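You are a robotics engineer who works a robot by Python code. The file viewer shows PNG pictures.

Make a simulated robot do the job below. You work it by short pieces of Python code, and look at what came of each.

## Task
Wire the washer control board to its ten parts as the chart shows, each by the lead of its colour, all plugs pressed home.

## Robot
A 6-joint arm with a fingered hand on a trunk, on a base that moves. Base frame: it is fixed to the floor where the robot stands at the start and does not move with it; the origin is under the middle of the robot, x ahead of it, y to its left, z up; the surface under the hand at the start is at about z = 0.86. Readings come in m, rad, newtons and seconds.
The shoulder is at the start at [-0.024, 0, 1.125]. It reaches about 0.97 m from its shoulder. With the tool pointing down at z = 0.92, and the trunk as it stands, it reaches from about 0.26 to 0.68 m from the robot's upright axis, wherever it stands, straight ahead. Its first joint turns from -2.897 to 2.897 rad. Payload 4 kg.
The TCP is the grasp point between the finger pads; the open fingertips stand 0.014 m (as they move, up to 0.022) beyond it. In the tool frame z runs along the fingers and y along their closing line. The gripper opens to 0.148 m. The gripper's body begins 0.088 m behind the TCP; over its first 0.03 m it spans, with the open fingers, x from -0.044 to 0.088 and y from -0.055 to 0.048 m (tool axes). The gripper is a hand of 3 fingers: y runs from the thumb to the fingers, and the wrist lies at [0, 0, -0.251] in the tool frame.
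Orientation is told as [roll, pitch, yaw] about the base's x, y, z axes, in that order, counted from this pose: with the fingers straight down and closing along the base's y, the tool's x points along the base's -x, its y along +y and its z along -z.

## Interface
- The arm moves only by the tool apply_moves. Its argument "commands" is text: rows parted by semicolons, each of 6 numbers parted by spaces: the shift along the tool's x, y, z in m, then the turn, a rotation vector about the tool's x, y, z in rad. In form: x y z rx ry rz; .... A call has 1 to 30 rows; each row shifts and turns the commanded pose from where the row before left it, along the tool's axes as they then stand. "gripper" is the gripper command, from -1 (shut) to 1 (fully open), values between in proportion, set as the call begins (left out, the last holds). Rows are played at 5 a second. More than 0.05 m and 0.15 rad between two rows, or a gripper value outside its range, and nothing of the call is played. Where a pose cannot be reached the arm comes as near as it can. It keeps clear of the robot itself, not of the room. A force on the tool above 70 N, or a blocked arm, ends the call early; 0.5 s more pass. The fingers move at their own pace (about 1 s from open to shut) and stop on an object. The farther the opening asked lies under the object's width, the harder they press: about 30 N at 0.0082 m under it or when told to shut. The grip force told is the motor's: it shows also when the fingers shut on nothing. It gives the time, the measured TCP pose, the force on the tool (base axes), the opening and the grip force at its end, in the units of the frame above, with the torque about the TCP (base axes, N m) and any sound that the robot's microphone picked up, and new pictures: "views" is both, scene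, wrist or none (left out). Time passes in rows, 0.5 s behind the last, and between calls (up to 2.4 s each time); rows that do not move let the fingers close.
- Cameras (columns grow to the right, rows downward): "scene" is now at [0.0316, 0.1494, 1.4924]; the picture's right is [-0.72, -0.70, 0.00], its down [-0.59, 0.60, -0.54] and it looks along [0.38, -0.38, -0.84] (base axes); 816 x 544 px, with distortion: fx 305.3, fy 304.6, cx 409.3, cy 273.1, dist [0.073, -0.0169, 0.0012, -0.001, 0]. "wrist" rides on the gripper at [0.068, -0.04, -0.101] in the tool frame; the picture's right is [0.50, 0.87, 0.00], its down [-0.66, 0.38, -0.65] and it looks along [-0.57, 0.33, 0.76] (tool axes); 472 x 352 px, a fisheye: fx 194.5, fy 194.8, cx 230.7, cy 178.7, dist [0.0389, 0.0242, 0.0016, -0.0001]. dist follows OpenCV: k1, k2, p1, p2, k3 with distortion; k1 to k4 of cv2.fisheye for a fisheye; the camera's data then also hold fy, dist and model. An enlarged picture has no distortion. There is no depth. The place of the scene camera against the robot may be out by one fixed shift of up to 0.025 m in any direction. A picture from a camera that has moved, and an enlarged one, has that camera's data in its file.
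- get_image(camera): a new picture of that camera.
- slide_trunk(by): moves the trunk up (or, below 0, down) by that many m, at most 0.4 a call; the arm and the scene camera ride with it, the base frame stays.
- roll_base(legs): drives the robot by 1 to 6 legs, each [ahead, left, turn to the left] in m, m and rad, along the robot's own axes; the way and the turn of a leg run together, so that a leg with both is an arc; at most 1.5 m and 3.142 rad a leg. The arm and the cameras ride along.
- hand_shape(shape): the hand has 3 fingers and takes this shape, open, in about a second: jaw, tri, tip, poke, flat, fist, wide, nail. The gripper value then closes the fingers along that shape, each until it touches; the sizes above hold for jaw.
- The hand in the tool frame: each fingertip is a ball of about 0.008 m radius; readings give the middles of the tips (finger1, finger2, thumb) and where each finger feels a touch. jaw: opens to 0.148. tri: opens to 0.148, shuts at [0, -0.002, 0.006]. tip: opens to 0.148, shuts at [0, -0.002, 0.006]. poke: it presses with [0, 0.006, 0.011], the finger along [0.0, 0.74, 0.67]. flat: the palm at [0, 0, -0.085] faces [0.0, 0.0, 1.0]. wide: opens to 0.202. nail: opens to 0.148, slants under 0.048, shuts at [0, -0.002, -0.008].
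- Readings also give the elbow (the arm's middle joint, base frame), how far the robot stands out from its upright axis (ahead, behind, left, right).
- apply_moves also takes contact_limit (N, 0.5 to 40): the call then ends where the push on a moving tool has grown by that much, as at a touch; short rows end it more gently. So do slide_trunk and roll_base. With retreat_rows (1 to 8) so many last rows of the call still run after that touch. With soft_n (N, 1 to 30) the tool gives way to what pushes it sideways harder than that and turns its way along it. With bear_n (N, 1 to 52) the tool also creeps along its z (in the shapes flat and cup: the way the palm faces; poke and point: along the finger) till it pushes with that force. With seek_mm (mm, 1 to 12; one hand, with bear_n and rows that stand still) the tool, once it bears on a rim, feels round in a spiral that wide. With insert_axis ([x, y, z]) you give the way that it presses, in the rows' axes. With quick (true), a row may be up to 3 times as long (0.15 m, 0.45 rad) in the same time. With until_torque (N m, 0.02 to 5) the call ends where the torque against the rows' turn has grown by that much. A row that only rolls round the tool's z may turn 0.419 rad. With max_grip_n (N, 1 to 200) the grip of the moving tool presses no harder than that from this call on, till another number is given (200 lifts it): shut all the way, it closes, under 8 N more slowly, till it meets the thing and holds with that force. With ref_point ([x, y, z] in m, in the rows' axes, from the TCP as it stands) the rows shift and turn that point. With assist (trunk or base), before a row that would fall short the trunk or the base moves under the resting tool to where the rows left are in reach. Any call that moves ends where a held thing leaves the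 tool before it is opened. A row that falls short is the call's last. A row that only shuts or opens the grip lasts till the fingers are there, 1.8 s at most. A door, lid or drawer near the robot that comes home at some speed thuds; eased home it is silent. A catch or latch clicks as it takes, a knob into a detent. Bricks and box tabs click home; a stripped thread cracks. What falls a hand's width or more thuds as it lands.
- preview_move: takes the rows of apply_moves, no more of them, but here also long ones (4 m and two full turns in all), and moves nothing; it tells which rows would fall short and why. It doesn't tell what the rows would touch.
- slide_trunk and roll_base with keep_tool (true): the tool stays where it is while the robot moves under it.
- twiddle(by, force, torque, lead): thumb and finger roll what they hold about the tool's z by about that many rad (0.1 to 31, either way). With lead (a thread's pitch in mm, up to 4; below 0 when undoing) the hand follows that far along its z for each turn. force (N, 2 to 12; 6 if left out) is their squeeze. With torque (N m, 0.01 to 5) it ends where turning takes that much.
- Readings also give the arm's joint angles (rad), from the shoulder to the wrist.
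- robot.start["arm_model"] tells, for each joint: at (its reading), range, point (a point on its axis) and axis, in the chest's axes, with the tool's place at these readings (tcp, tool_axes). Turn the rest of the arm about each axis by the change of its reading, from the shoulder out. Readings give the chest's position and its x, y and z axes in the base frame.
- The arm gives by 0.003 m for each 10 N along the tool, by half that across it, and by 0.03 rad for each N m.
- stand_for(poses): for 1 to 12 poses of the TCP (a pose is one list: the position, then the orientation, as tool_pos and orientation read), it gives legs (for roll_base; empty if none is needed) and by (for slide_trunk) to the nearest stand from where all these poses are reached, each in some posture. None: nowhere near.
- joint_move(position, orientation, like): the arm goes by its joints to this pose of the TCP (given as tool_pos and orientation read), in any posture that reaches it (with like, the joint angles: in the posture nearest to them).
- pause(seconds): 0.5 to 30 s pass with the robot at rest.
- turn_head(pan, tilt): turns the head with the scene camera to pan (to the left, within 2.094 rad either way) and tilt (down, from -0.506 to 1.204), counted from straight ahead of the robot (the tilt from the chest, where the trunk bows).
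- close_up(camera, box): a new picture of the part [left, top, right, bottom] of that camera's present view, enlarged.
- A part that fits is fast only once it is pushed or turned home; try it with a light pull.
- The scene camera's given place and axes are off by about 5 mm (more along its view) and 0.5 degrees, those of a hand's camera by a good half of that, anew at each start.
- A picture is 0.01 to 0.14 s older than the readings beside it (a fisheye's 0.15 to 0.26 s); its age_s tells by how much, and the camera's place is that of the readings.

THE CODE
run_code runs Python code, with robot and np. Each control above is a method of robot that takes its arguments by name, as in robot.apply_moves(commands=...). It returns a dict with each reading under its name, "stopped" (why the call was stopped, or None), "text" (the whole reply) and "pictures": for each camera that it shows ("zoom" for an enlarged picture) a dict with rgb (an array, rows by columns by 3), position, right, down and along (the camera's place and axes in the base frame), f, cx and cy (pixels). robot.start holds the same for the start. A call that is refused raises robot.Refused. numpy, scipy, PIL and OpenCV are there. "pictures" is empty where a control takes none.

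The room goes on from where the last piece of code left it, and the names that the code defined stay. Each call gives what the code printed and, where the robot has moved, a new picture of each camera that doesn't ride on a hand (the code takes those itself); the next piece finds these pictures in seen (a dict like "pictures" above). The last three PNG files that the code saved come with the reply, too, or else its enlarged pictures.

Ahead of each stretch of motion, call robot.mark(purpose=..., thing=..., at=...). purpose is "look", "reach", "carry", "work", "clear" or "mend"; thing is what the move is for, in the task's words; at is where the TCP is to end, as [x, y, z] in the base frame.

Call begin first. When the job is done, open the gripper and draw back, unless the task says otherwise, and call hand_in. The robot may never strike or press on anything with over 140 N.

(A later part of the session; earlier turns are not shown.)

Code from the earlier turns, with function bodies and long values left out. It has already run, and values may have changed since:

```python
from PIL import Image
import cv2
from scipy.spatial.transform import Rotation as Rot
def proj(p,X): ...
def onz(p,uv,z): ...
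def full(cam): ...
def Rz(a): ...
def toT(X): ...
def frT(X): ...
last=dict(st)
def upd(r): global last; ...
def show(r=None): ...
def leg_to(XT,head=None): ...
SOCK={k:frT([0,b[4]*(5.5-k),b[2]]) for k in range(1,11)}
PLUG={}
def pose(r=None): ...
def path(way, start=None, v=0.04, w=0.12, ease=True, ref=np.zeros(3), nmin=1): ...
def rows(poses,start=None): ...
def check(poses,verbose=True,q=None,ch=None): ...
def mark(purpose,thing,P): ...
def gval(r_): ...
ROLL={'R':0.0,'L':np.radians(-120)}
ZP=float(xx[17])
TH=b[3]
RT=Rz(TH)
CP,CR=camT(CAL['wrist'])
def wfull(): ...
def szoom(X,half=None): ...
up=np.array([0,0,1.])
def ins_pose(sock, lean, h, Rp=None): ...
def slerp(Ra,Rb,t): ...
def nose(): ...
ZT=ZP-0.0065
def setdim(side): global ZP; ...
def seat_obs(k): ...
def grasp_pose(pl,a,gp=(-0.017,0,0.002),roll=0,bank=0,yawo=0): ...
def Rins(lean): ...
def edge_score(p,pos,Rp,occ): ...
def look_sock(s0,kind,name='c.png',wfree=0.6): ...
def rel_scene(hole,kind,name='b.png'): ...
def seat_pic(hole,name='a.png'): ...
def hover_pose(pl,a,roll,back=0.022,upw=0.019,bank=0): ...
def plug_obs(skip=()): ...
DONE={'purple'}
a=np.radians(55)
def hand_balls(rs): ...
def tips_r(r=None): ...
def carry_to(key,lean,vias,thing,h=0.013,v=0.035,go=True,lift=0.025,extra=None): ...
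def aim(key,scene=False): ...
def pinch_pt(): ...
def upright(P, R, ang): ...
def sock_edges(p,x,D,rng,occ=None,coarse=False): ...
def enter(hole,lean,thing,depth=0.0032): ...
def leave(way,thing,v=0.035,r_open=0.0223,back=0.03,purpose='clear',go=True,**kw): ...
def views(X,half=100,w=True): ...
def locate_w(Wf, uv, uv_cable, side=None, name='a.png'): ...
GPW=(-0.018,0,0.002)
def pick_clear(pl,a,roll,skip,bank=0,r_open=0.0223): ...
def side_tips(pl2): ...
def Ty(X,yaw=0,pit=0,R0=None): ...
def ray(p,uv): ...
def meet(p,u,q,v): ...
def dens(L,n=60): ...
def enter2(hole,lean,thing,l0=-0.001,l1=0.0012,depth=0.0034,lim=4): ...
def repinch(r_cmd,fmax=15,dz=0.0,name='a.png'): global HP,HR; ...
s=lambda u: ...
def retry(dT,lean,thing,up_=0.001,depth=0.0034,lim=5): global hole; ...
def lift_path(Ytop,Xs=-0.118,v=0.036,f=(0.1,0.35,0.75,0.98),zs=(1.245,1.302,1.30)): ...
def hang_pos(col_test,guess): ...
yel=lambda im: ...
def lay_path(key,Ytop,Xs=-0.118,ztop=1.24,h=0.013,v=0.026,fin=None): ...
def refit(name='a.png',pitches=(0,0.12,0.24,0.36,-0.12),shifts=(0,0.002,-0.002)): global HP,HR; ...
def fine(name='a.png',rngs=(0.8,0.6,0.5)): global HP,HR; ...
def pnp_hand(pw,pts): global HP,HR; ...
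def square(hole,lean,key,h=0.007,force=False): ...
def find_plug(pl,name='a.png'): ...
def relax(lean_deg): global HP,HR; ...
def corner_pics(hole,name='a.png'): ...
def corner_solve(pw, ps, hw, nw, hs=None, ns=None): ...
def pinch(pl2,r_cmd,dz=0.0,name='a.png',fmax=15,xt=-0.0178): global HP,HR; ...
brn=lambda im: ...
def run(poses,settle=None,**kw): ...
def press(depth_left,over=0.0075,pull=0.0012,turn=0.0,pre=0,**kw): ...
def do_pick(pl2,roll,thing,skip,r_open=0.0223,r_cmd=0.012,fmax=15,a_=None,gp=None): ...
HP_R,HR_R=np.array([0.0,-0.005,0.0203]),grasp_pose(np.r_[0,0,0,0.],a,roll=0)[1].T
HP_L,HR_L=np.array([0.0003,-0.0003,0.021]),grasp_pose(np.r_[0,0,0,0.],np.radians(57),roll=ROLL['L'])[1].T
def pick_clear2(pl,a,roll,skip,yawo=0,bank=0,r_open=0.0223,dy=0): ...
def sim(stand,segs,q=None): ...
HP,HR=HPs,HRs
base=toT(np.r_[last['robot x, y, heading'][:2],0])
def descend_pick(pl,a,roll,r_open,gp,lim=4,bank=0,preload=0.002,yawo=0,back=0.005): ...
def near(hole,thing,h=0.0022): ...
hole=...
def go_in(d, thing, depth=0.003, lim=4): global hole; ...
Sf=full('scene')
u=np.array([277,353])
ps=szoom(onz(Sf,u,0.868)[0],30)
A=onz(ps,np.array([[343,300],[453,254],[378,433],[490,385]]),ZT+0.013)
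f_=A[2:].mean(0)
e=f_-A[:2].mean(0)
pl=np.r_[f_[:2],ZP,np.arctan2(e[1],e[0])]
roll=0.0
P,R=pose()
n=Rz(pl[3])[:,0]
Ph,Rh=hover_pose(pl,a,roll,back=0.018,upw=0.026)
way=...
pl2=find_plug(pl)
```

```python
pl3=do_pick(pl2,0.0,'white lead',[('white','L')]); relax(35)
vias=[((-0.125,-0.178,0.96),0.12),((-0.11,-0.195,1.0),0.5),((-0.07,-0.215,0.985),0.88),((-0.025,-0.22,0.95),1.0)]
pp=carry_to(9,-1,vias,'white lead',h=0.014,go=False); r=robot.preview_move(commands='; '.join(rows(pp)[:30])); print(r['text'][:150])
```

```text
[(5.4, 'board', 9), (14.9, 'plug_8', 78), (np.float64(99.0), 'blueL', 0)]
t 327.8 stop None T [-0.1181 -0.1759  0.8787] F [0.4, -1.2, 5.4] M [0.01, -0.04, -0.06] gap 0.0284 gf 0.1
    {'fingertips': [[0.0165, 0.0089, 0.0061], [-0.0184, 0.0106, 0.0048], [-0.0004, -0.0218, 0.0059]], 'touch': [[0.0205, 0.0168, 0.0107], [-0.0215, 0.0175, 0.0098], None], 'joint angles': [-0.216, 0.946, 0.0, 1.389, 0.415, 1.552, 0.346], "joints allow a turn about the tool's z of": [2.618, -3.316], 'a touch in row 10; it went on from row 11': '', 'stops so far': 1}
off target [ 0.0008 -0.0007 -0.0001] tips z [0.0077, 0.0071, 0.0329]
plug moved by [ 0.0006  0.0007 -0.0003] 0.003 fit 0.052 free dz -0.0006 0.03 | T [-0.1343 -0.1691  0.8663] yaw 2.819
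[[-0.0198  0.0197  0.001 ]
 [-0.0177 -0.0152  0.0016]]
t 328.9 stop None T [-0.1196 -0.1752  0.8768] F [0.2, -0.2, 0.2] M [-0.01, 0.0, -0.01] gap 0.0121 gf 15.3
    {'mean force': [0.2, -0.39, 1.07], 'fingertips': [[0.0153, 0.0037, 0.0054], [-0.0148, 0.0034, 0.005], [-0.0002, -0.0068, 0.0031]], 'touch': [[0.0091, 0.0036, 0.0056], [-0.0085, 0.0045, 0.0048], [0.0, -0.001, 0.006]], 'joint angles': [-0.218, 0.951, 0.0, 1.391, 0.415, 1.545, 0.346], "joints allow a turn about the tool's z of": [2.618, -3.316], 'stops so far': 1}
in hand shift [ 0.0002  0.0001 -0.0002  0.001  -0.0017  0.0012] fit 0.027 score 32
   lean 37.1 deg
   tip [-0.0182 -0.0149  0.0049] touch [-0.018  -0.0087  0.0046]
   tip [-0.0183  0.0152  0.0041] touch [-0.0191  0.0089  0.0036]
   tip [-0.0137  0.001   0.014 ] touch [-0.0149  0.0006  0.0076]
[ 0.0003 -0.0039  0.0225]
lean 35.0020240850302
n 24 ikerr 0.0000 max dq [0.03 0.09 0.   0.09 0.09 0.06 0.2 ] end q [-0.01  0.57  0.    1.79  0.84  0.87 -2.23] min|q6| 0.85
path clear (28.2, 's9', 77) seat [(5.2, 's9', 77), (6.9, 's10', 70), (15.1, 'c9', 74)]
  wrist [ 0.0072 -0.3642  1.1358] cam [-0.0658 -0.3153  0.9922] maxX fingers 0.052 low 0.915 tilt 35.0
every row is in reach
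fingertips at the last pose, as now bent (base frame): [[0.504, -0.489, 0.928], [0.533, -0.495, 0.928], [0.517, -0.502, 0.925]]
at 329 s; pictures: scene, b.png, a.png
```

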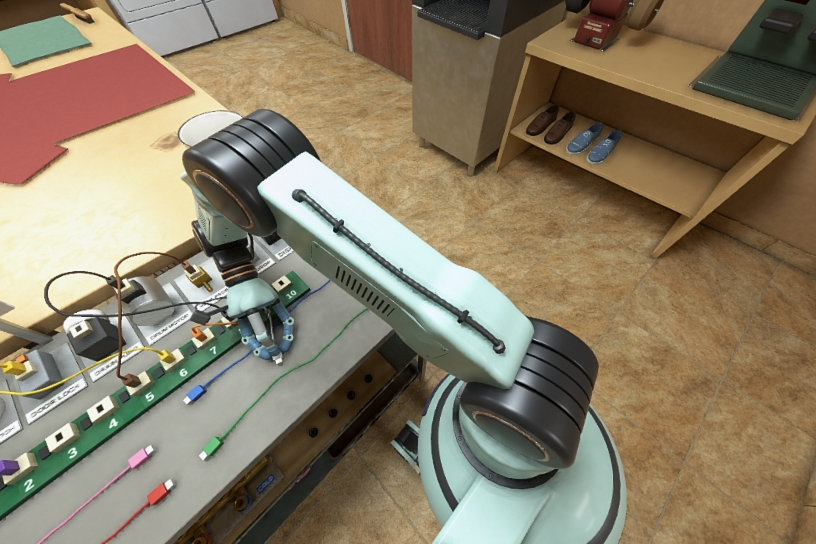

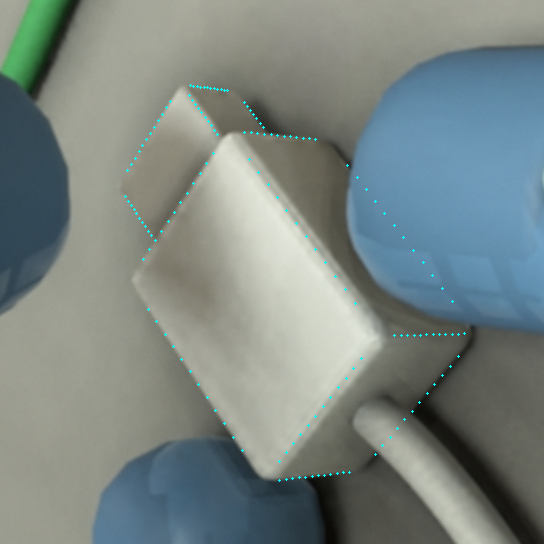

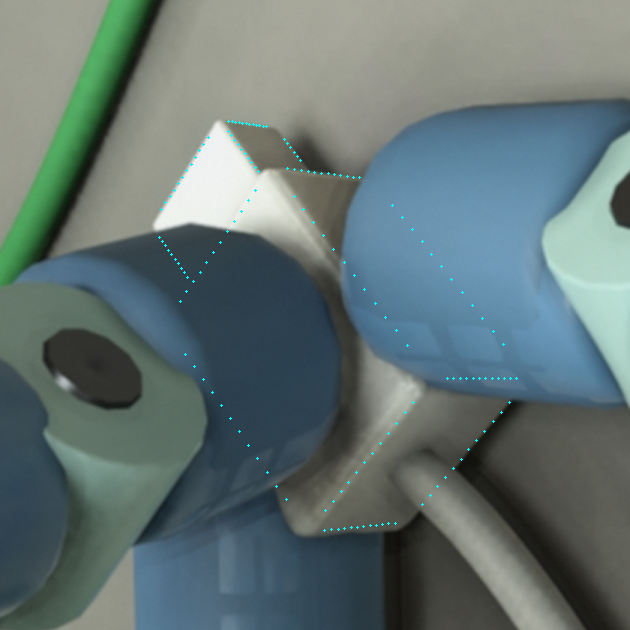

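```python
pp=carry_to(9,-1,vias,'white lead',h=0.014)
refit(pitches=(0,0.12,-0.12),shifts=(0,0.002)); hole=look_sock(SOCK[9],'board'); print(toT(hole)); P,R=pose(); print(Rot.from_matrix(ins_pose(hole,-1,0)[1]@R.T).as_rotvec()@RT)
```

```text
n 24 ikerr 0.0000 max dq [0.03 0.09 0.   0.09 0.09 0.06 0.2 ] end q [-0.01  0.57  0.    1.79  0.84  0.87 -2.23] min|q6| 0.85
path clear (28.2, 's9', 77) seat [(5.2, 's9', 77), (6.9, 's10', 70), (15.1, 'c9', 74)]
  wrist [ 0.0072 -0.3642  1.1358] cam [-0.0658 -0.3153  0.9922] maxX fingers 0.052 low 0.915 tilt 35.0
t 334.5 stop None T [ 0.0008 -0.2212  0.9311] F [0.3, -0.1, -0.1] M [0.04, -0.01, 0.0] gap 0.0118 gf 13.7
    {'mean force': [-0.15, 0.02, -0.26], 'fingertips': [[0.0141, 0.0028, 0.0045], [-0.0147, 0.0029, 0.005], [0.0003, -0.0053, 0.0016]], 'touch': [[0.0089, 0.0036, 0.005], [-0.0094, 0.0037, 0.0054], [-0.0012, -0.0012, 0.0044]], 'joint angles': [-0.014, 0.562, 0.0, 1.792, 0.838, 0.869, -2.215], "joints allow a turn about the tool's z of": [5.236, -0.698], 'stops so far': 1}
in hand shift [ 0.0001  0.     -0.      0.0012  0.0009  0.0002] fit 0.015 score 31
   lean 35.0 deg
   tip [-0.0194 -0.0143  0.0051] touch [-0.0194 -0.0091  0.0041]
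   tip [-0.019   0.0145  0.0043] touch [-0.0191  0.0092  0.0035]
   tip [-0.0171 -0.0004  0.0132] touch [-0.0172  0.001   0.0082]
socket shift [-0.0004 -0.001   0.    ] yaw -0.000 fit 0.019 | free [-0.     -0.0005 -0.0005] 0.012 [8 8 8 8] | nose-hole [ 0.0007 -0.001   0.0143]
[-0.0001 -0.2106  0.8863]
[ 0.0061 -0.0029 -0.0193]
at 335 s; pictures: scene, a.png, c.png
```

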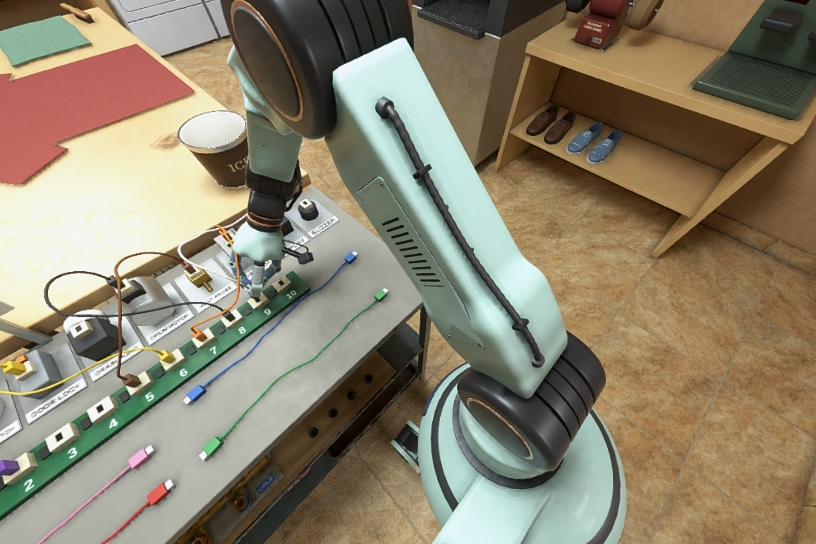

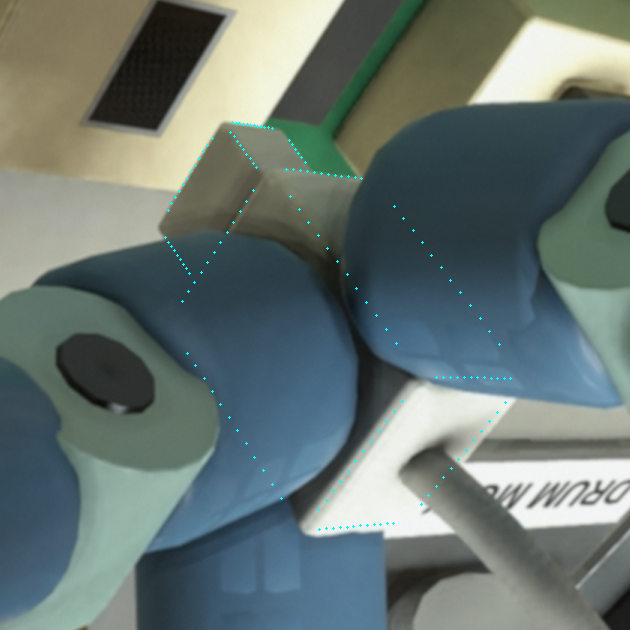

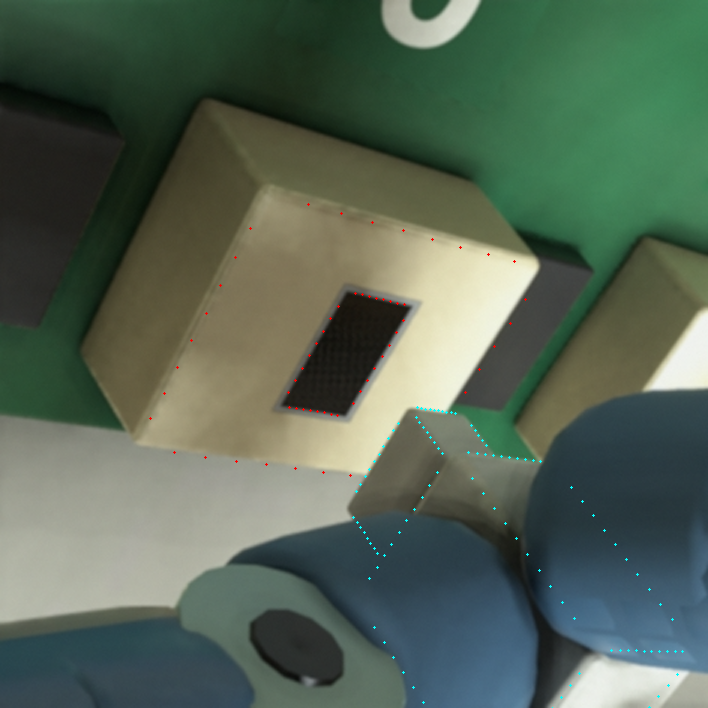

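```python
pw,ps=near(hole,'white lead',h=0.0018)
```

```text
t 336.0 stop None T [-0.0011 -0.2192  0.9187] F [-0.4, -0.4, 0.9] M [-0.03, 0.04, -0.02] gap 0.0102 gf 9.9
    {'mean force': [0.03, -0.29, -0.14], 'fingertips': [[0.015, 0.0044, 0.0063], [-0.0139, 0.0025, 0.006], [0.0003, -0.0064, 0.0033]], 'touch': [[0.0084, 0.003, 0.0059], [-0.0088, 0.0033, 0.0061], [-0.0001, -0.0004, 0.006]], 'joint angles': [-0.016, 0.586, 0.0, 1.798, 0.857, 0.848, -2.243], "joints allow a turn about the tool's z of": [5.236, -0.698], 'stops so far': 1}
[-0.0012  0.001   0.0019]
at 336 s; pictures: scene, a.png
```

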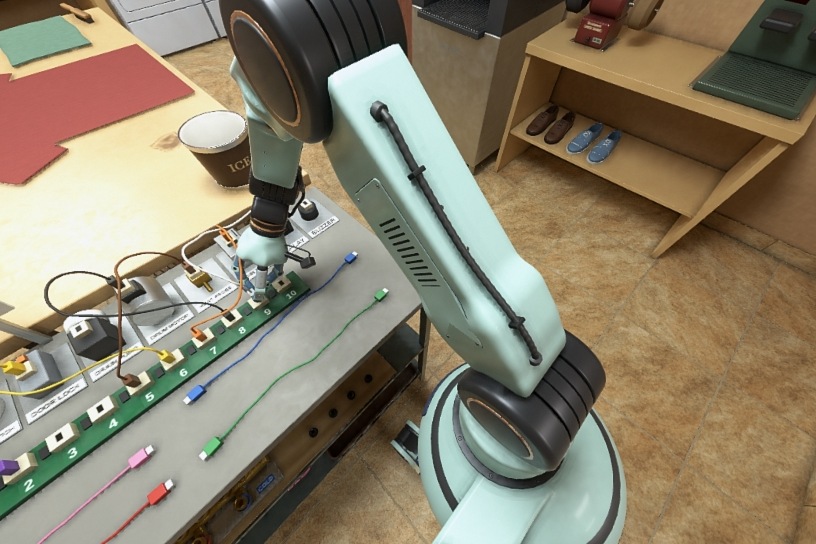

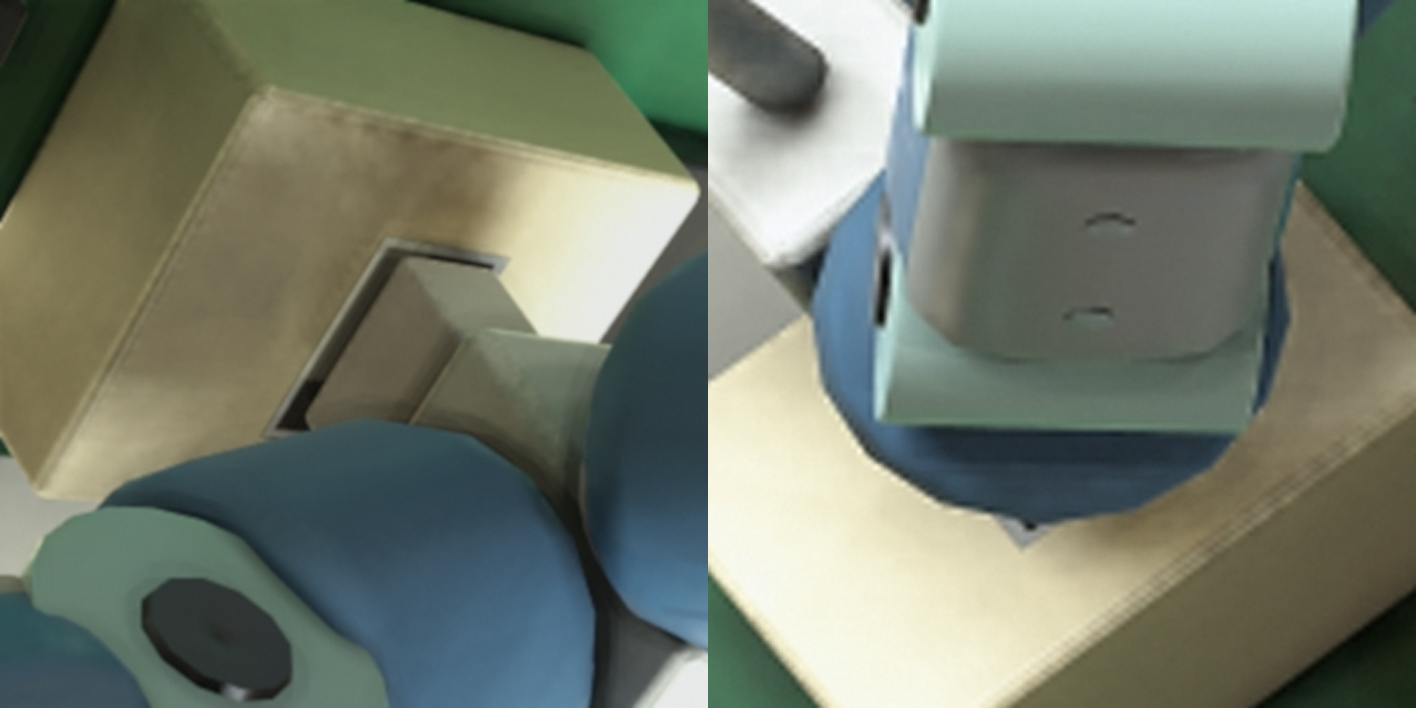

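```python
H0=HP.copy(); fine('b.png',rngs=(1.5,1.0,0.6,0.5)); print(HP-H0,(nose()-hole)@RT)
corner_solve(pw,ps,(391,248),(408,257)); corner_solve(pw,ps,(497,264),(492,268)); corner_solve(pw,ps,(275,428),(303,414))
A=onz(pw,np.array([[391,248],[275,428],[497,264],[408,257],[303,414],[492,268]])/1.5,hole[2]); print(np.linalg.norm(A[0]-A[1]),np.linalg.norm(A[0]-A[2]),np.linalg.norm(A[3]-A[4]),np.linalg.norm(A[3]-A[5]))
h3=look_sock(hole,'board',name=None)
```

```text
fine [ 0.0007 -0.0001  0.0006  0.0393  0.0045 -0.0107] fit 0.060 score 23 lean 34.7
   tip [-0.0194 -0.0153  0.0027] touch [-0.019  -0.0086  0.0037]
   tip [-0.0188  0.0137  0.0028] touch [-0.0191  0.0085  0.0024]
   tip [-0.0158 -0.      0.0125] touch [-0.017  0.     0.006]
[ 0.0001 -0.0009  0.0002] [-0.0013  0.0004  0.0013]
wrist [0.3822 1.5563 0.    ] [ 0.6493  1.0796 -1.    ]
wrist [ 0.3258 -0.1738  0.    ] [ 0.6465  1.1477 -1.    ]
wrist [-1.253   1.3757  0.    ] [ 0.7735  1.0753 -1.    ]
0.013468154087393018 0.008217342496399925 0.011838068564554133 0.006489958275292
socket shift [-0.0009  0.0012  0.    ] yaw -0.001 fit 0.011 | free [   8.4321 7172.3132    0.    ] 0.000 [0 0 0 0] | nose-hole [-0.0004 -0.0008  0.0013]
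at 336 s; pictures: b.png
```

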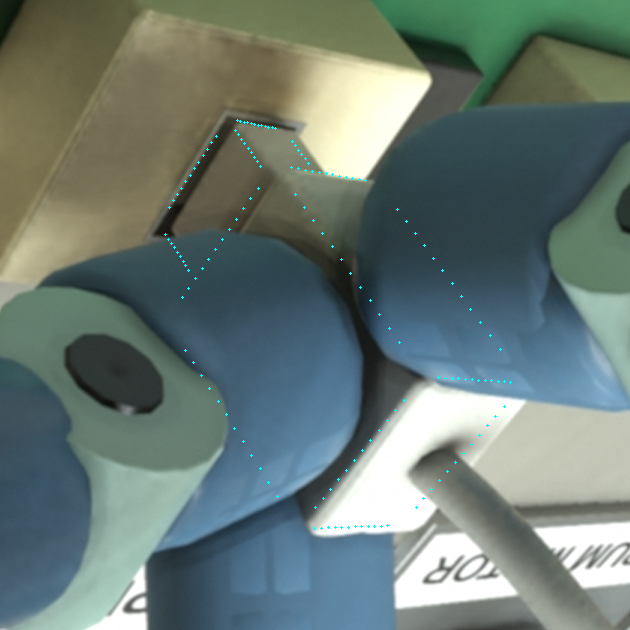

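```python
go_in(np.array([-0.0011,-0.0004,0.001]),'white lead')
```

```text
t 337.7 stop None T [ 0.0014 -0.2187  0.9154] F [-0.5, 0.1, 1.5] M [0.0, 0.0, 0.0] gap 0.0115 gf 12.5
    {'mean force': [-0.25, 0.05, 1.37], 'fingertips': [[0.015, 0.0044, 0.0063], [-0.0139, 0.0025, 0.006], [0.0004, -0.005, 0.002]], 'touch': [[0.0092, 0.0028, 0.0058], [-0.0097, 0.0037, 0.0061], [-0.0001, 0.0006, 0.0052]], 'joint angles': [-0.017, 0.597, 0.0, 1.789, 0.859, 0.846, -2.243], "joints allow a turn about the tool's z of": [5.236, -0.698], 'stops so far': 1}
[ 0.0014  0.0001 -0.0023]
at 338 s; pictures: scene, a.png
```

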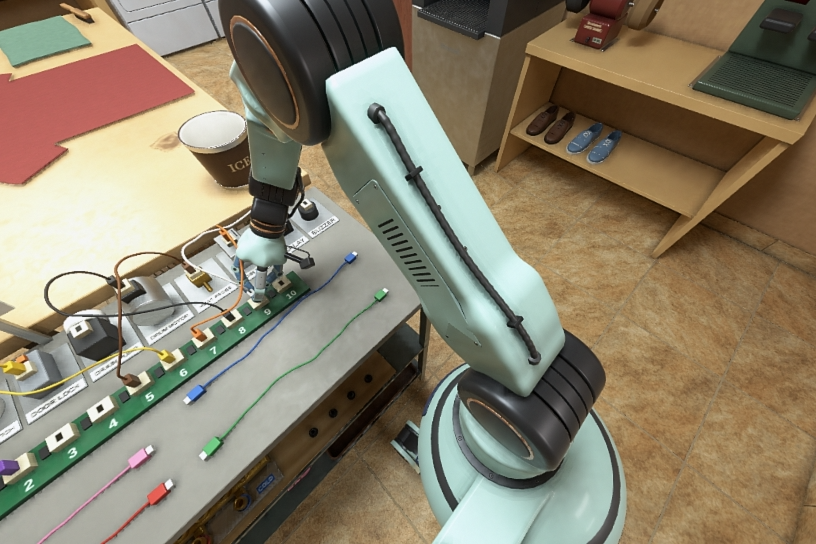

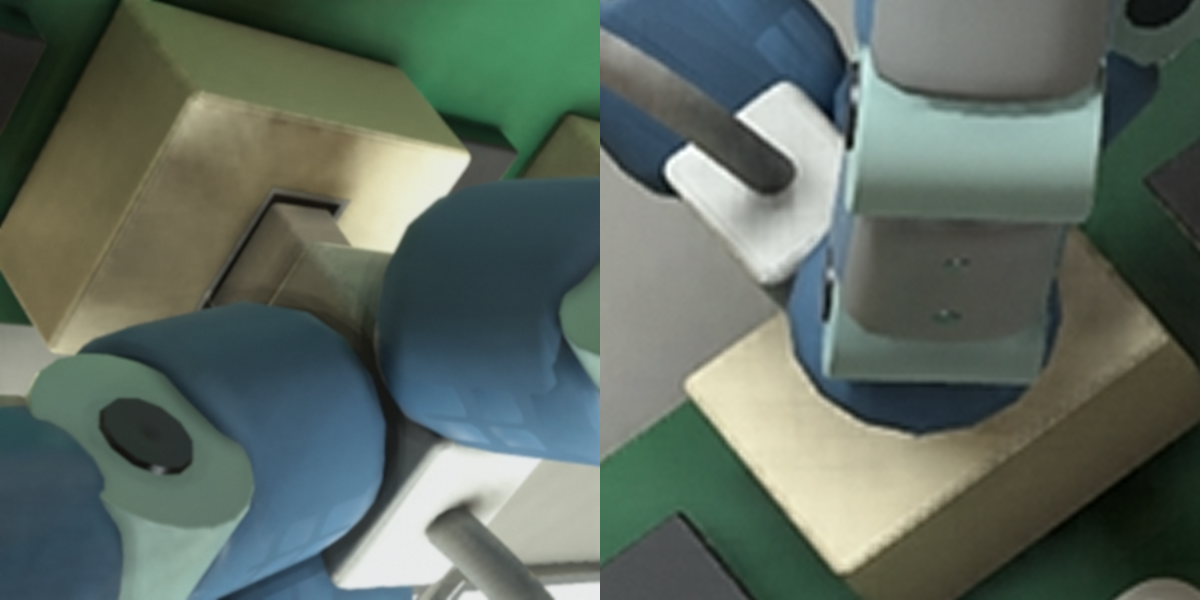

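```python
r=press(0.0055,over=0.008,pull=0.0022,turn=np.radians(6),pre=1,gripper=gval(0.010),max_grip_n=15); seat_pic(hole)
```

```text
t 340.7 stop None T [ 0.0017 -0.2164  0.9094] F [-0.8, 0.8, -8.9] M [-0.06, 0.01, -0.03] gap 0.0095 gf 15.2
    {'mean force': [-0.97, -0.15, -7.51], 'fingertips': [[0.0153, 0.0031, 0.0051], [-0.014, 0.0016, 0.0042], [0.0005, -0.0048, 0.003]], 'touch': [[0.0092, 0.0028, 0.0059], [-0.0091, 0.003, 0.0043], [-0.0004, -0.0007, 0.0055]], 'joint angles': [-0.063, 0.585, 0.0, 1.784, 0.744, 0.784, -2.115], "joints allow a turn about the tool's z of": [5.061, -0.873], 'heard': 'snap', 'stops so far': 1}
sunk [ 0.0003  0.0024 -0.006 ]
at 341 s; pictures: scene, a.png
```

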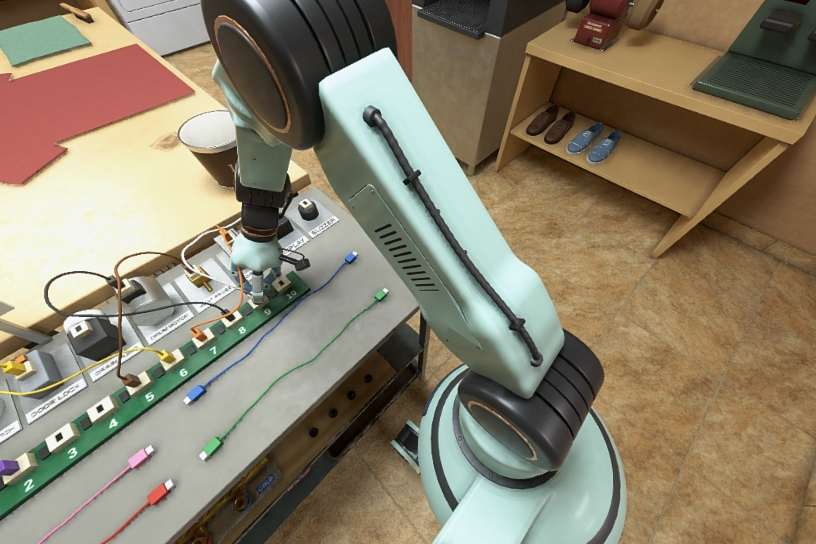

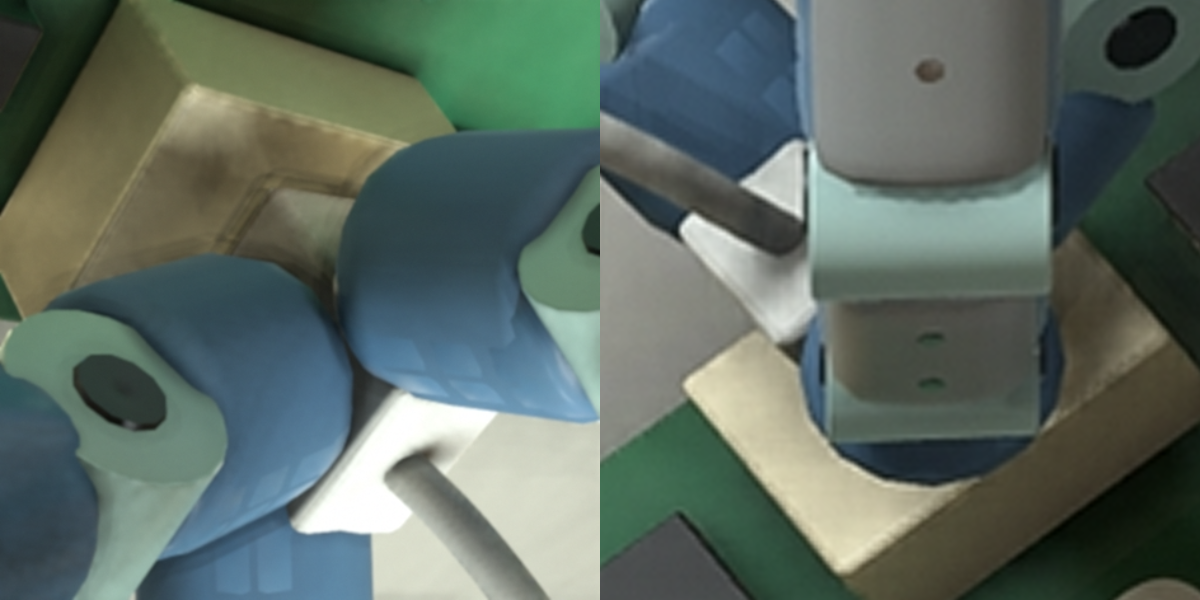

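```python
DONE.add('white'); seat_obs(9); setdim(False)
HPs,HRs=HP.copy(),HR.copy()
def gp_(X,Y,yaw,roll): return grasp_pose(np.r_[frT([X,Y,ZP]),yaw+TH],a,gp=GPW,roll=ROLL[roll])
def ins_(key,lean,roll):
    global HP,HR
    HP,HR=(HP_R,HR_R) if roll=='R' else (HP_L,HR_L); return ins_pose(SOCK[key],lean,0.0)
def hop(A,B,mid=None,z=1.1):
    m=frT(mid) if mid else np.r_[(A[0]+B[0])[:2]/2,z]
    return path([(A[0]+up*0.06,A[1]),(m,slerp(A[1],B[1],0.5)),(B[0]+up*0.06,B[1]),B],start=A)
for S2 in ((-0.45,-0.02),):
    sh=RT@np.r_[np.array(S2)-base[:2],0]; P,R=pose(); gL=gp_(-0.191,0.004,1.6,'L')
    mid=(frT([-0.165,-0.08,1.09]),slerp(R,gL[1],0.8))
    seq=[('gL',gL,None),('4',ins_(4,1,'L'),None),('gfree',gp_(-0.13,-0.27,-1.9,'L'),(-0.13,-0.1,1.08)),('drain',ins_('drain',1,'L'),(-0.05,-0.08,1.18)),('pR',gp_(-0.118,0.065,-1.57,'R'),None),('10',ins_(10,-1,'R'),(-0.13,-0.15,1.0)),
         ('pfree',gp_(-0.13,0.07,1.9,'L'),(-0.13,-0.1,1.08)),('buzzer',ins_('buzzer',1,'L'),(-0.1,-0.3,1.1)),('bR',gp_(-0.042,-0.444,-1.46,'R'),None),('cold',ins_('cold',-1,'R'),(-0.12,0.1,1.25))]
    segs=[('leave',path([(P+up*0.08+sh,R),mid],start=(P+sh,R)))]; cur=mid
    for nm,B_,m in seq: segs.append((nm,hop(cur,B_,m) if nm!='gL' else path([(B_[0]+up*0.05,B_[1]),B_],start=cur))); cur=B_
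    print(S2); q=sim(S2,segs)
    rL=gp_(-0.191,0.494,1.57,'L'); seq=[('rL',rL,None),('1',ins_(1,1,'L'),None),('rfree',gp_(-0.13,-0.07,-1.95,'R'),(-0.13,0.1,1.08)),('hot',ins_('hot',-1,'R'),(-0.12,0.25,1.15))]; segs=[]
    for nm,B_,m in seq: segs.append((nm,hop(cur,B_,m))); cur=B_
    sim(S2,segs,q)
HP,HR=HPs,HRs
```

```text
(-0.45, -0.02)
leave      err 0.0000 dq 0.13 min|q6| 0.78 max q4 2.09 [ 0.69  0.18  0.    2.09  0.65  1.51 -1.8 ]
gL         err 0.0000 dq 0.11 min|q6| 1.05 max q4 2.34 [ 0.58  0.67  0.    2.31  0.96  1.05 -2.09]
4          err 0.0000 dq 0.24 min|q6| 1.02 max q4 2.38 [-0.5   0.66  0.    1.68 -0.64  1.1   0.4 ]
gfree      err 0.0000 dq 0.15 min|q6| 1.02 max q4 2.12 [ 0.09  0.7   0.    2.09 -1.19  1.02 -2.35]
drain      err 0.0000 dq 0.14 min|q6| 1.02 max q4 2.12 [-0.34  0.9   0.    1.03 -0.6   1.35  0.04]
pR         err 0.0000 dq 0.14 min|q6| 1.26 max q4 1.93 [-0.7   0.78  0.    1.9  -0.79  1.26 -0.23]
10         err 0.0000 dq 0.36 min|q6| 0.66 max q4 2.34 [ 0.71  0.85  0.    1.31  0.55  1.36 -2.54]
pfree      err 0.0000 dq 0.14 min|q6| 1.15 max q4 2.09 [ 0.28  0.71  0.    2.04  0.87  1.15 -1.88]
buzzer     err 0.0000 dq 0.15 min|q6| 0.97 max q4 2.10 [ 0.43  1.    0.    0.87 -0.57  0.97 -0.65]
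bR         err 0.0000 dq 0.24 min|q6| 0.71 max q4 1.99 [ 0.45  0.75  0.    1.96 -1.9   0.77 -0.34]
cold       err 0.0000 dq 0.17 min|q6| 0.64 max q4 2.06 [-0.34  0.9   0.    1.03  0.65  0.97 -1.58]
rL         err 0.0000 dq 0.28 min|q6| 0.57 max q4 2.15 [-0.79  0.73  0.    2.12  2.27  0.76 -1.98]
1          err 0.0000 dq 0.65 min|q6| 0.40 max q4 2.15 [-0.75  0.92  0.    1.15 -0.5   1.42  0.44]
rfree      err 0.0000 dq 0.16 min|q6| 1.21 max q4 2.01 [-0.35  0.74  0.    1.96 -0.75  1.21 -0.22]
hot        err 0.0000 dq 0.18 min|q6| 1.04 max q4 2.03 [-0.48  1.08  0.    0.68  0.56  1.04 -1.33]
at 341 s; pictures: none, as the robot has not moved
```

```python
S2=(-0.452,-0.015); sh=RT@np.r_[np.array(S2)-base[:2],0]; P,R=pose()
pl=PLUG[('green','L')].copy(); roll=ROLL['L']; Ph,Rh=hover_pose(pl,a,roll)
way=[(frT([-0.04,-0.27,1.02]),slerp(R,Rh,0.1)),(frT([-0.165,-0.08,1.08])-sh,slerp(R,Rh,0.8))]
pp=leave(way,'white plug',go=False,v=0.04); r=robot.preview_move(commands='; '.join(rows(pp)[:30])); print(r['text'][:100])
if 'would fall short' not in r:
    pp=leave(way,'white lead',v=0.04,settle=0)
    mark('reach','green lead',grasp_pose(pl,a,gp=GPW,roll=roll)[0])
    r=upd(robot.roll_base(legs=[leg_to(S2)])); show(r); base=toT(np.r_[last['robot x, y, heading'][:2],0]); print(base,last['robot x, y, heading'][2]-TH)
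    Wf=wfull(); Image.fromarray(cv2.resize(Wf['rgb'],None,fx=2,fy=2,interpolation=cv2.INTER_CUBIC)).save('a.png'); print(proj(Wf,pl[:3])*2)
```

```text
n 13 ikerr 0.0000 max dq [0.11 0.08 0.   0.05 0.03 0.07 0.05] end q [ 0.7   0.21  0.    2.09  0.65  1.5  -1.81] min|q6| 0.78
path clear (66.9, 'plug_9', 77)
every row is in reach
fingertips at the last pose, as now bent (base frame): [[0.267, -0.641, 1.088]
n 13 ikerr 0.0000 max dq [0.11 0.08 0.   0.05 0.03 0.07 0.05] end q [ 0.7   0.21  0.    2.09  0.65  1.5  -1.81] min|q6| 0.78
path clear (66.9, 'plug_9', 77)
t 343.7 stop None T [-0.194  -0.4356  1.0827] F [-0.4, -0.7, -0.2] M [0.03, -0.01, -0.02] gap 0.0291 gf 0.0
    {'fingertips': [[0.0188, 0.0112, 0.0059], [-0.0192, 0.0113, 0.0061], [-0.0005, -0.0217, 0.0052]], 'joint angles': [0.7, 0.208, 0.0, 2.082, 0.646, 1.504, -1.81], "joints allow a turn about the tool's z of": [4.712, -1.047], 'stops so far': 1}
t 347.4 stop None T [-0.1653 -0.0891  1.0821] F [0.2, 0.3, 0.3] M [0.01, -0.02, 0.03] gap 0.0291 gf 0.0
    {'fingertips': [[0.0188, 0.0112, 0.0059], [-0.0192, 0.0113, 0.0061], [-0.0005, -0.0217, 0.0052]], 'joint angles': [0.696, 0.208, 0.0, 2.08, 0.644, 1.504, -1.81], 'stops so far': 1}
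[-0.4473 -0.0235  0.    ] 0.007176327880468292
[[338.4802 201.38  ]]
at 347 s; pictures: scene, a.png
```

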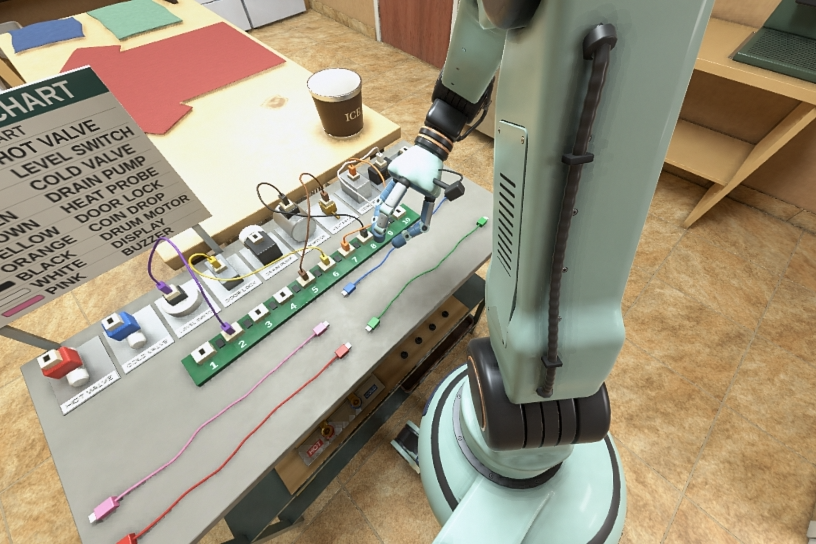

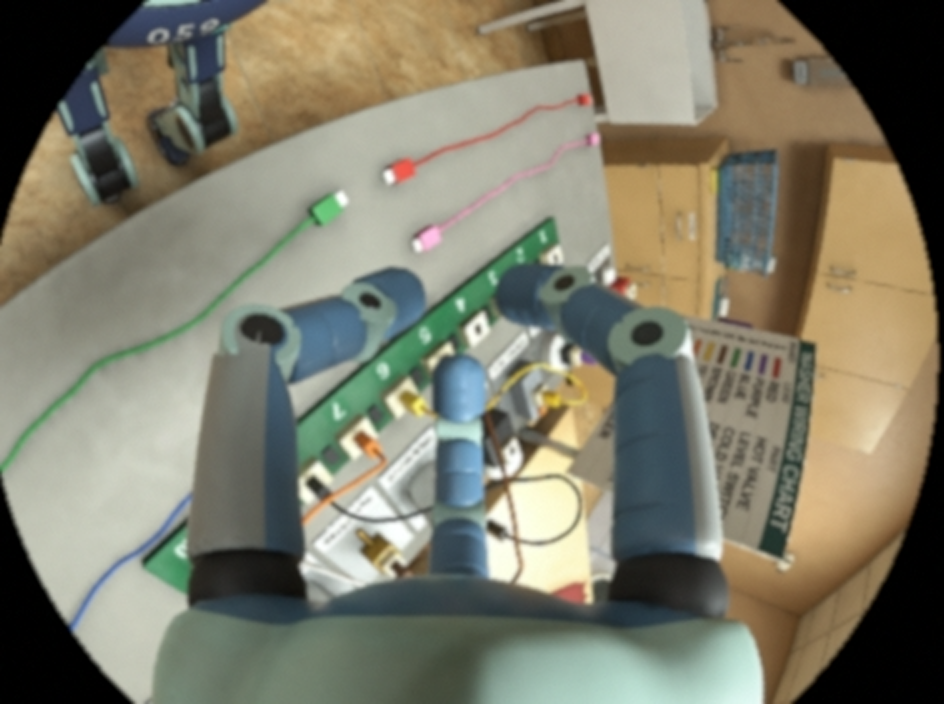

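```python
Ph,Rh=hover_pose(pl,a,roll); P,R=pose()
pp=path([(Ph+up*0.05-Rz(pl[3])[:,0]*0.01,slerp(R,Rh,0.9)),(Ph,Rh)],v=0.035); Q,e=check(pp); run(pp); pl2=find_plug(pl)
```

```text
n 8 ikerr 0.0000 max dq [0.01 0.08 0.   0.05 0.05 0.07 0.05] end q [ 0.62  0.62  0.    2.28  0.89  1.1  -2.03] min|q6| 1.10
t 349.6 stop None T [-0.191  -0.0382  0.8975] F [0.3, -0.4, 0.0] M [0.0, -0.01, 0.0] gap 0.0291 gf 0.1
    {'mean force': [0.13, -0.48, -0.18], 'fingertips': [[0.0188, 0.0112, 0.0059], [-0.0192, 0.0113, 0.0061], [-0.0005, -0.0217, 0.0052]], 'joint angles': [0.634, 0.623, 0.0, 2.276, 0.887, 1.105, -2.03], "joints allow a turn about the tool's z of": [4.887, -0.873], 'stops so far': 1}
score 52.356951891150615 [-0.0008 -0.003   0.    ]
plug moved by [ 0.0006  0.0007 -0.0008] 0.007 fit 0.059 free dz -0.0011 0.041 | T [-0.1917  0.002   0.8659] yaw 1.708
at 350 s; pictures: scene, a.png
```

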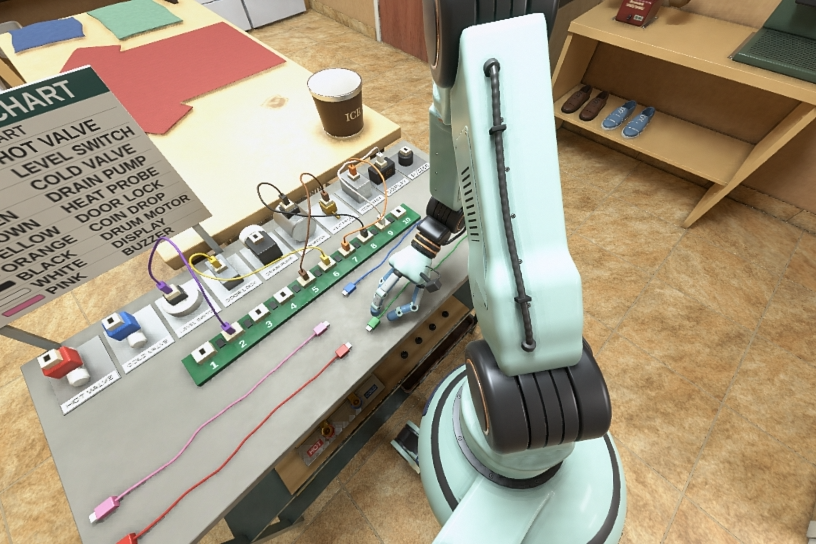

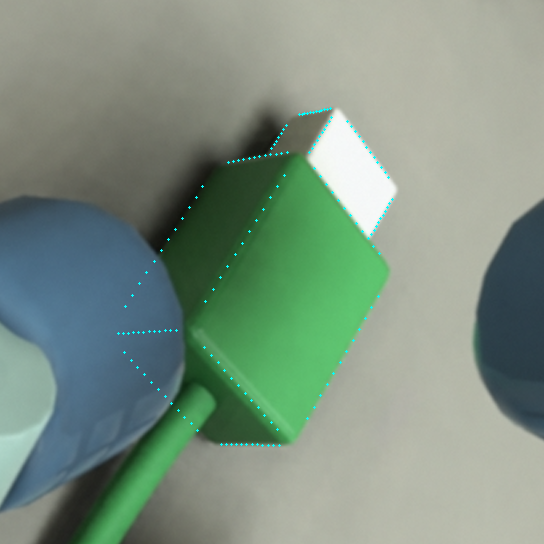

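```python
pl3=do_pick(pl2,roll,'green lead',[('green','L')],fmax=14); relax(33)
vias=[((-0.17,0.02,0.955),0.2),((-0.125,0.075,0.985),0.6),((-0.068,0.09,0.972),0.93),((-0.022,0.096,0.94),1.0)]
pp=carry_to(4,1,vias,'green lead',h=0.014,go=False); r=robot.preview_move(commands='; '.join(rows(pp)[:30])); print(r['text'][:150])
```

```text
[(np.float64(40.0), 'blueL', 0), (np.float64(49.1), 'redR', 0), (np.float64(75.6), 'pinkR', 0)]
t 352.6 stop None T [-0.189  -0.0123  0.8813] F [-1.4, 1.9, 8.4] M [0.05, 0.12, -0.01] gap 0.028 gf 0.1
    {'fingertips': [[0.0188, 0.0112, 0.0059], [-0.0192, 0.0113, 0.0061], [0.0005, -0.0216, 0.0047]], 'touch': [None, [-0.0258, 0.0098, 0.0115], [-0.0049, -0.0216, 0.0138]], 'joint angles': [0.534, 0.672, 0.0, 2.244, 0.883, 1.082, -2.042], "joints allow a turn about the tool's z of": [5.061, -0.873], 'a touch in row 9; it went on from row 12': '', 'stops so far': 1}
off target [0.0004 0.0025 0.0032] tips z [0.0357, 0.0086, 0.0099]
plug moved by [-0.0002  0.0005  0.0013] 0.007 fit 0.052 free dz 0.0008 0.03 | T [-0.1919  0.0026  0.8672] yaw 1.716
[[-0.0164 -0.0201  0.0016]
 [-0.0171  0.0182  0.0029]]
t 354.1 stop None T [-0.1893 -0.0134  0.8781] F [0.3, -1.2, 2.1] M [0.02, 0.0, -0.02] gap 0.0192 gf 9.9
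    {'mean force': [-0.14, 0.2, 1.82], 'fingertips': [[0.0039, 0.0024, -0.0001], [-0.0129, 0.0097, 0.0048], [0.0004, -0.016, 0.0057]], 'touch': [None, [-0.0102, 0.0046, 0.0045], [-0.0028, -0.0122, 0.0071]], 'joint angles': [0.536, 0.677, 0.0, 2.244, 0.883, 1.077, -2.049], "joints allow a turn about the tool's z of": [5.061, -0.873], 'stops so far': 1}
in hand shift [-0.0001  0.      0.0002 -0.0003  0.0026  0.0045] fit 0.031 score 36
   lean 34.9 deg
   tip [-0.013  -0.0015  0.0128] touch None
   tip [-0.0164 -0.0149 -0.0002] touch [-0.0163 -0.0091  0.0003]
   tip [-0.0141  0.014   0.0008] touch [-0.0138  0.0092 -0.0011]
[ 0.0018 -0.0004  0.0179]
lean 33.00060244500648
n 18 ikerr 0.0000 max dq [0.12 0.15 0.   0.13 0.22 0.1  0.31] end q [-0.51  0.64  0.    1.67 -0.64  1.11  0.52] min|q6| 0.64
path clear (27.4, 's3', 18) seat [(4.5, 's4', 24), (5.6, 's3', 18), (13.3, 'c3', 18)]
  wrist [-0.0027  0.2357  1.1361] cam [-0.0651  0.1961  0.9848] maxX fingers 0.049 low 0.913 tilt 33.0
every row is in reach
fingertips at the last pose, as now bent (base frame): [[0.603, -0.187, 0.922], [0.612, -0.203, 0.925], [0.584, -0.195, 0.924]]
at 354 s; pictures: scene, b.png, a.png
```

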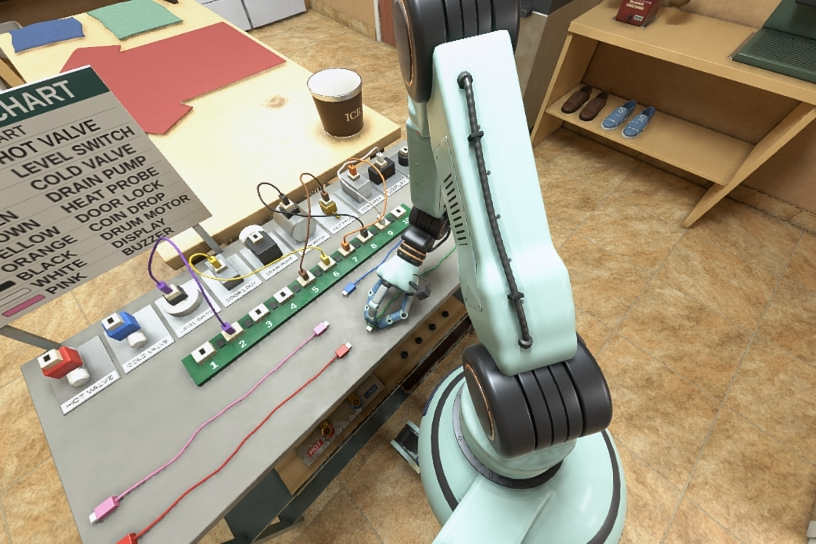

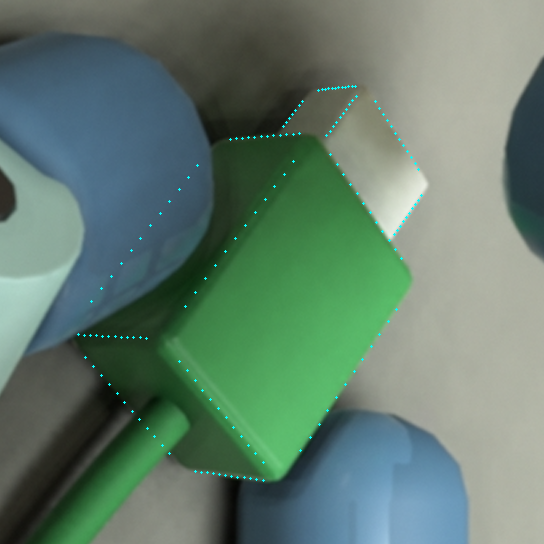

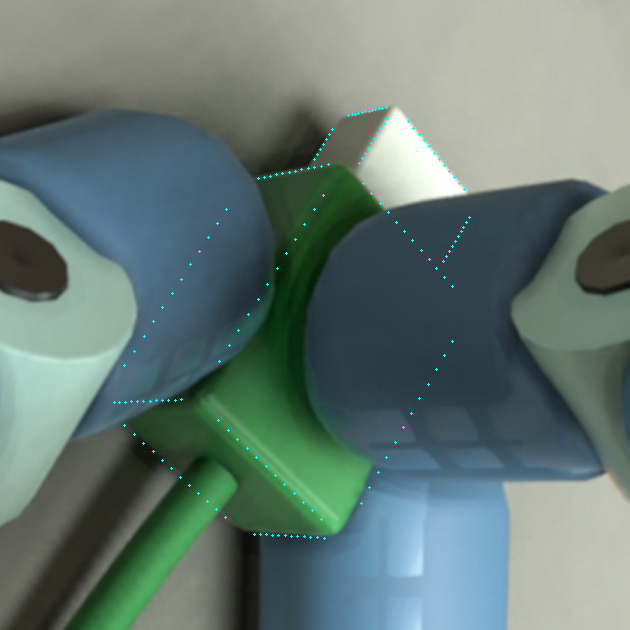

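```python
pp=carry_to(4,1,vias,'green lead',h=0.015)
refit(pitches=(0,0.12,-0.12),shifts=(0,-0.002)); hole=look_sock(SOCK[4],'board'); print(toT(hole)); P,R=pose(); print(Rot.from_matrix(ins_pose(hole,1,0)[1]@R.T).as_rotvec()@RT)
```

```text
n 18 ikerr 0.0000 max dq [0.12 0.15 0.   0.13 0.22 0.1  0.31] end q [-0.51  0.64  0.    1.67 -0.64  1.11  0.51] min|q6| 0.64
path clear (28.4, 's3', 18) seat [(4.5, 's4', 24), (5.6, 's3', 18), (13.3, 'c3', 18)]
  wrist [-0.0027  0.2357  1.1371] cam [-0.0651  0.1961  0.9858] maxX fingers 0.049 low 0.914 tilt 33.0
t 358.3 stop None T [-0.0004  0.0986  0.9242] F [-0.3, -0.1, -0.2] M [0.02, 0.02, -0.02] gap 0.0185 gf 6.1
    {'mean force': [-0.11, 0.3, -0.35], 'fingertips': [[0.0069, 0.0037, 0.0019], [-0.0136, 0.0091, 0.0051], [-0.0003, -0.0173, 0.0041]], 'touch': [None, [-0.0104, 0.0039, 0.0061], [-0.003, -0.0116, 0.0049]], 'joint angles': [-0.503, 0.639, 0.0, 1.672, -0.635, 1.11, 0.513], "joints allow a turn about the tool's z of": [2.443, -3.491], 'stops so far': 1}
in hand shift [-0.      0.0002 -0.0004  0.0252  0.0127 -0.0418] fit 0.058 score 26
   lean 38.0 deg
   tip [-0.0088 -0.0007  0.0161] touch None
   tip [-0.0163 -0.0152  0.0021] touch [-0.0151 -0.0091  0.0017]
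   tip [-0.0167  0.0144  0.0016] touch [-0.016   0.0081  0.0015]
socket shift [-0.002  -0.0016  0.    ] yaw -0.000 fit 0.028 | free [   -0.375  -6159.4232    -0.    ] 0.000 [0 0 0 0] | nose-hole [0.0011 0.0015 0.0124]
[-0.002   0.0884  0.8867]
[-0.0931  0.033   0.0857]
at 358 s; pictures: scene, a.png, c.png
```

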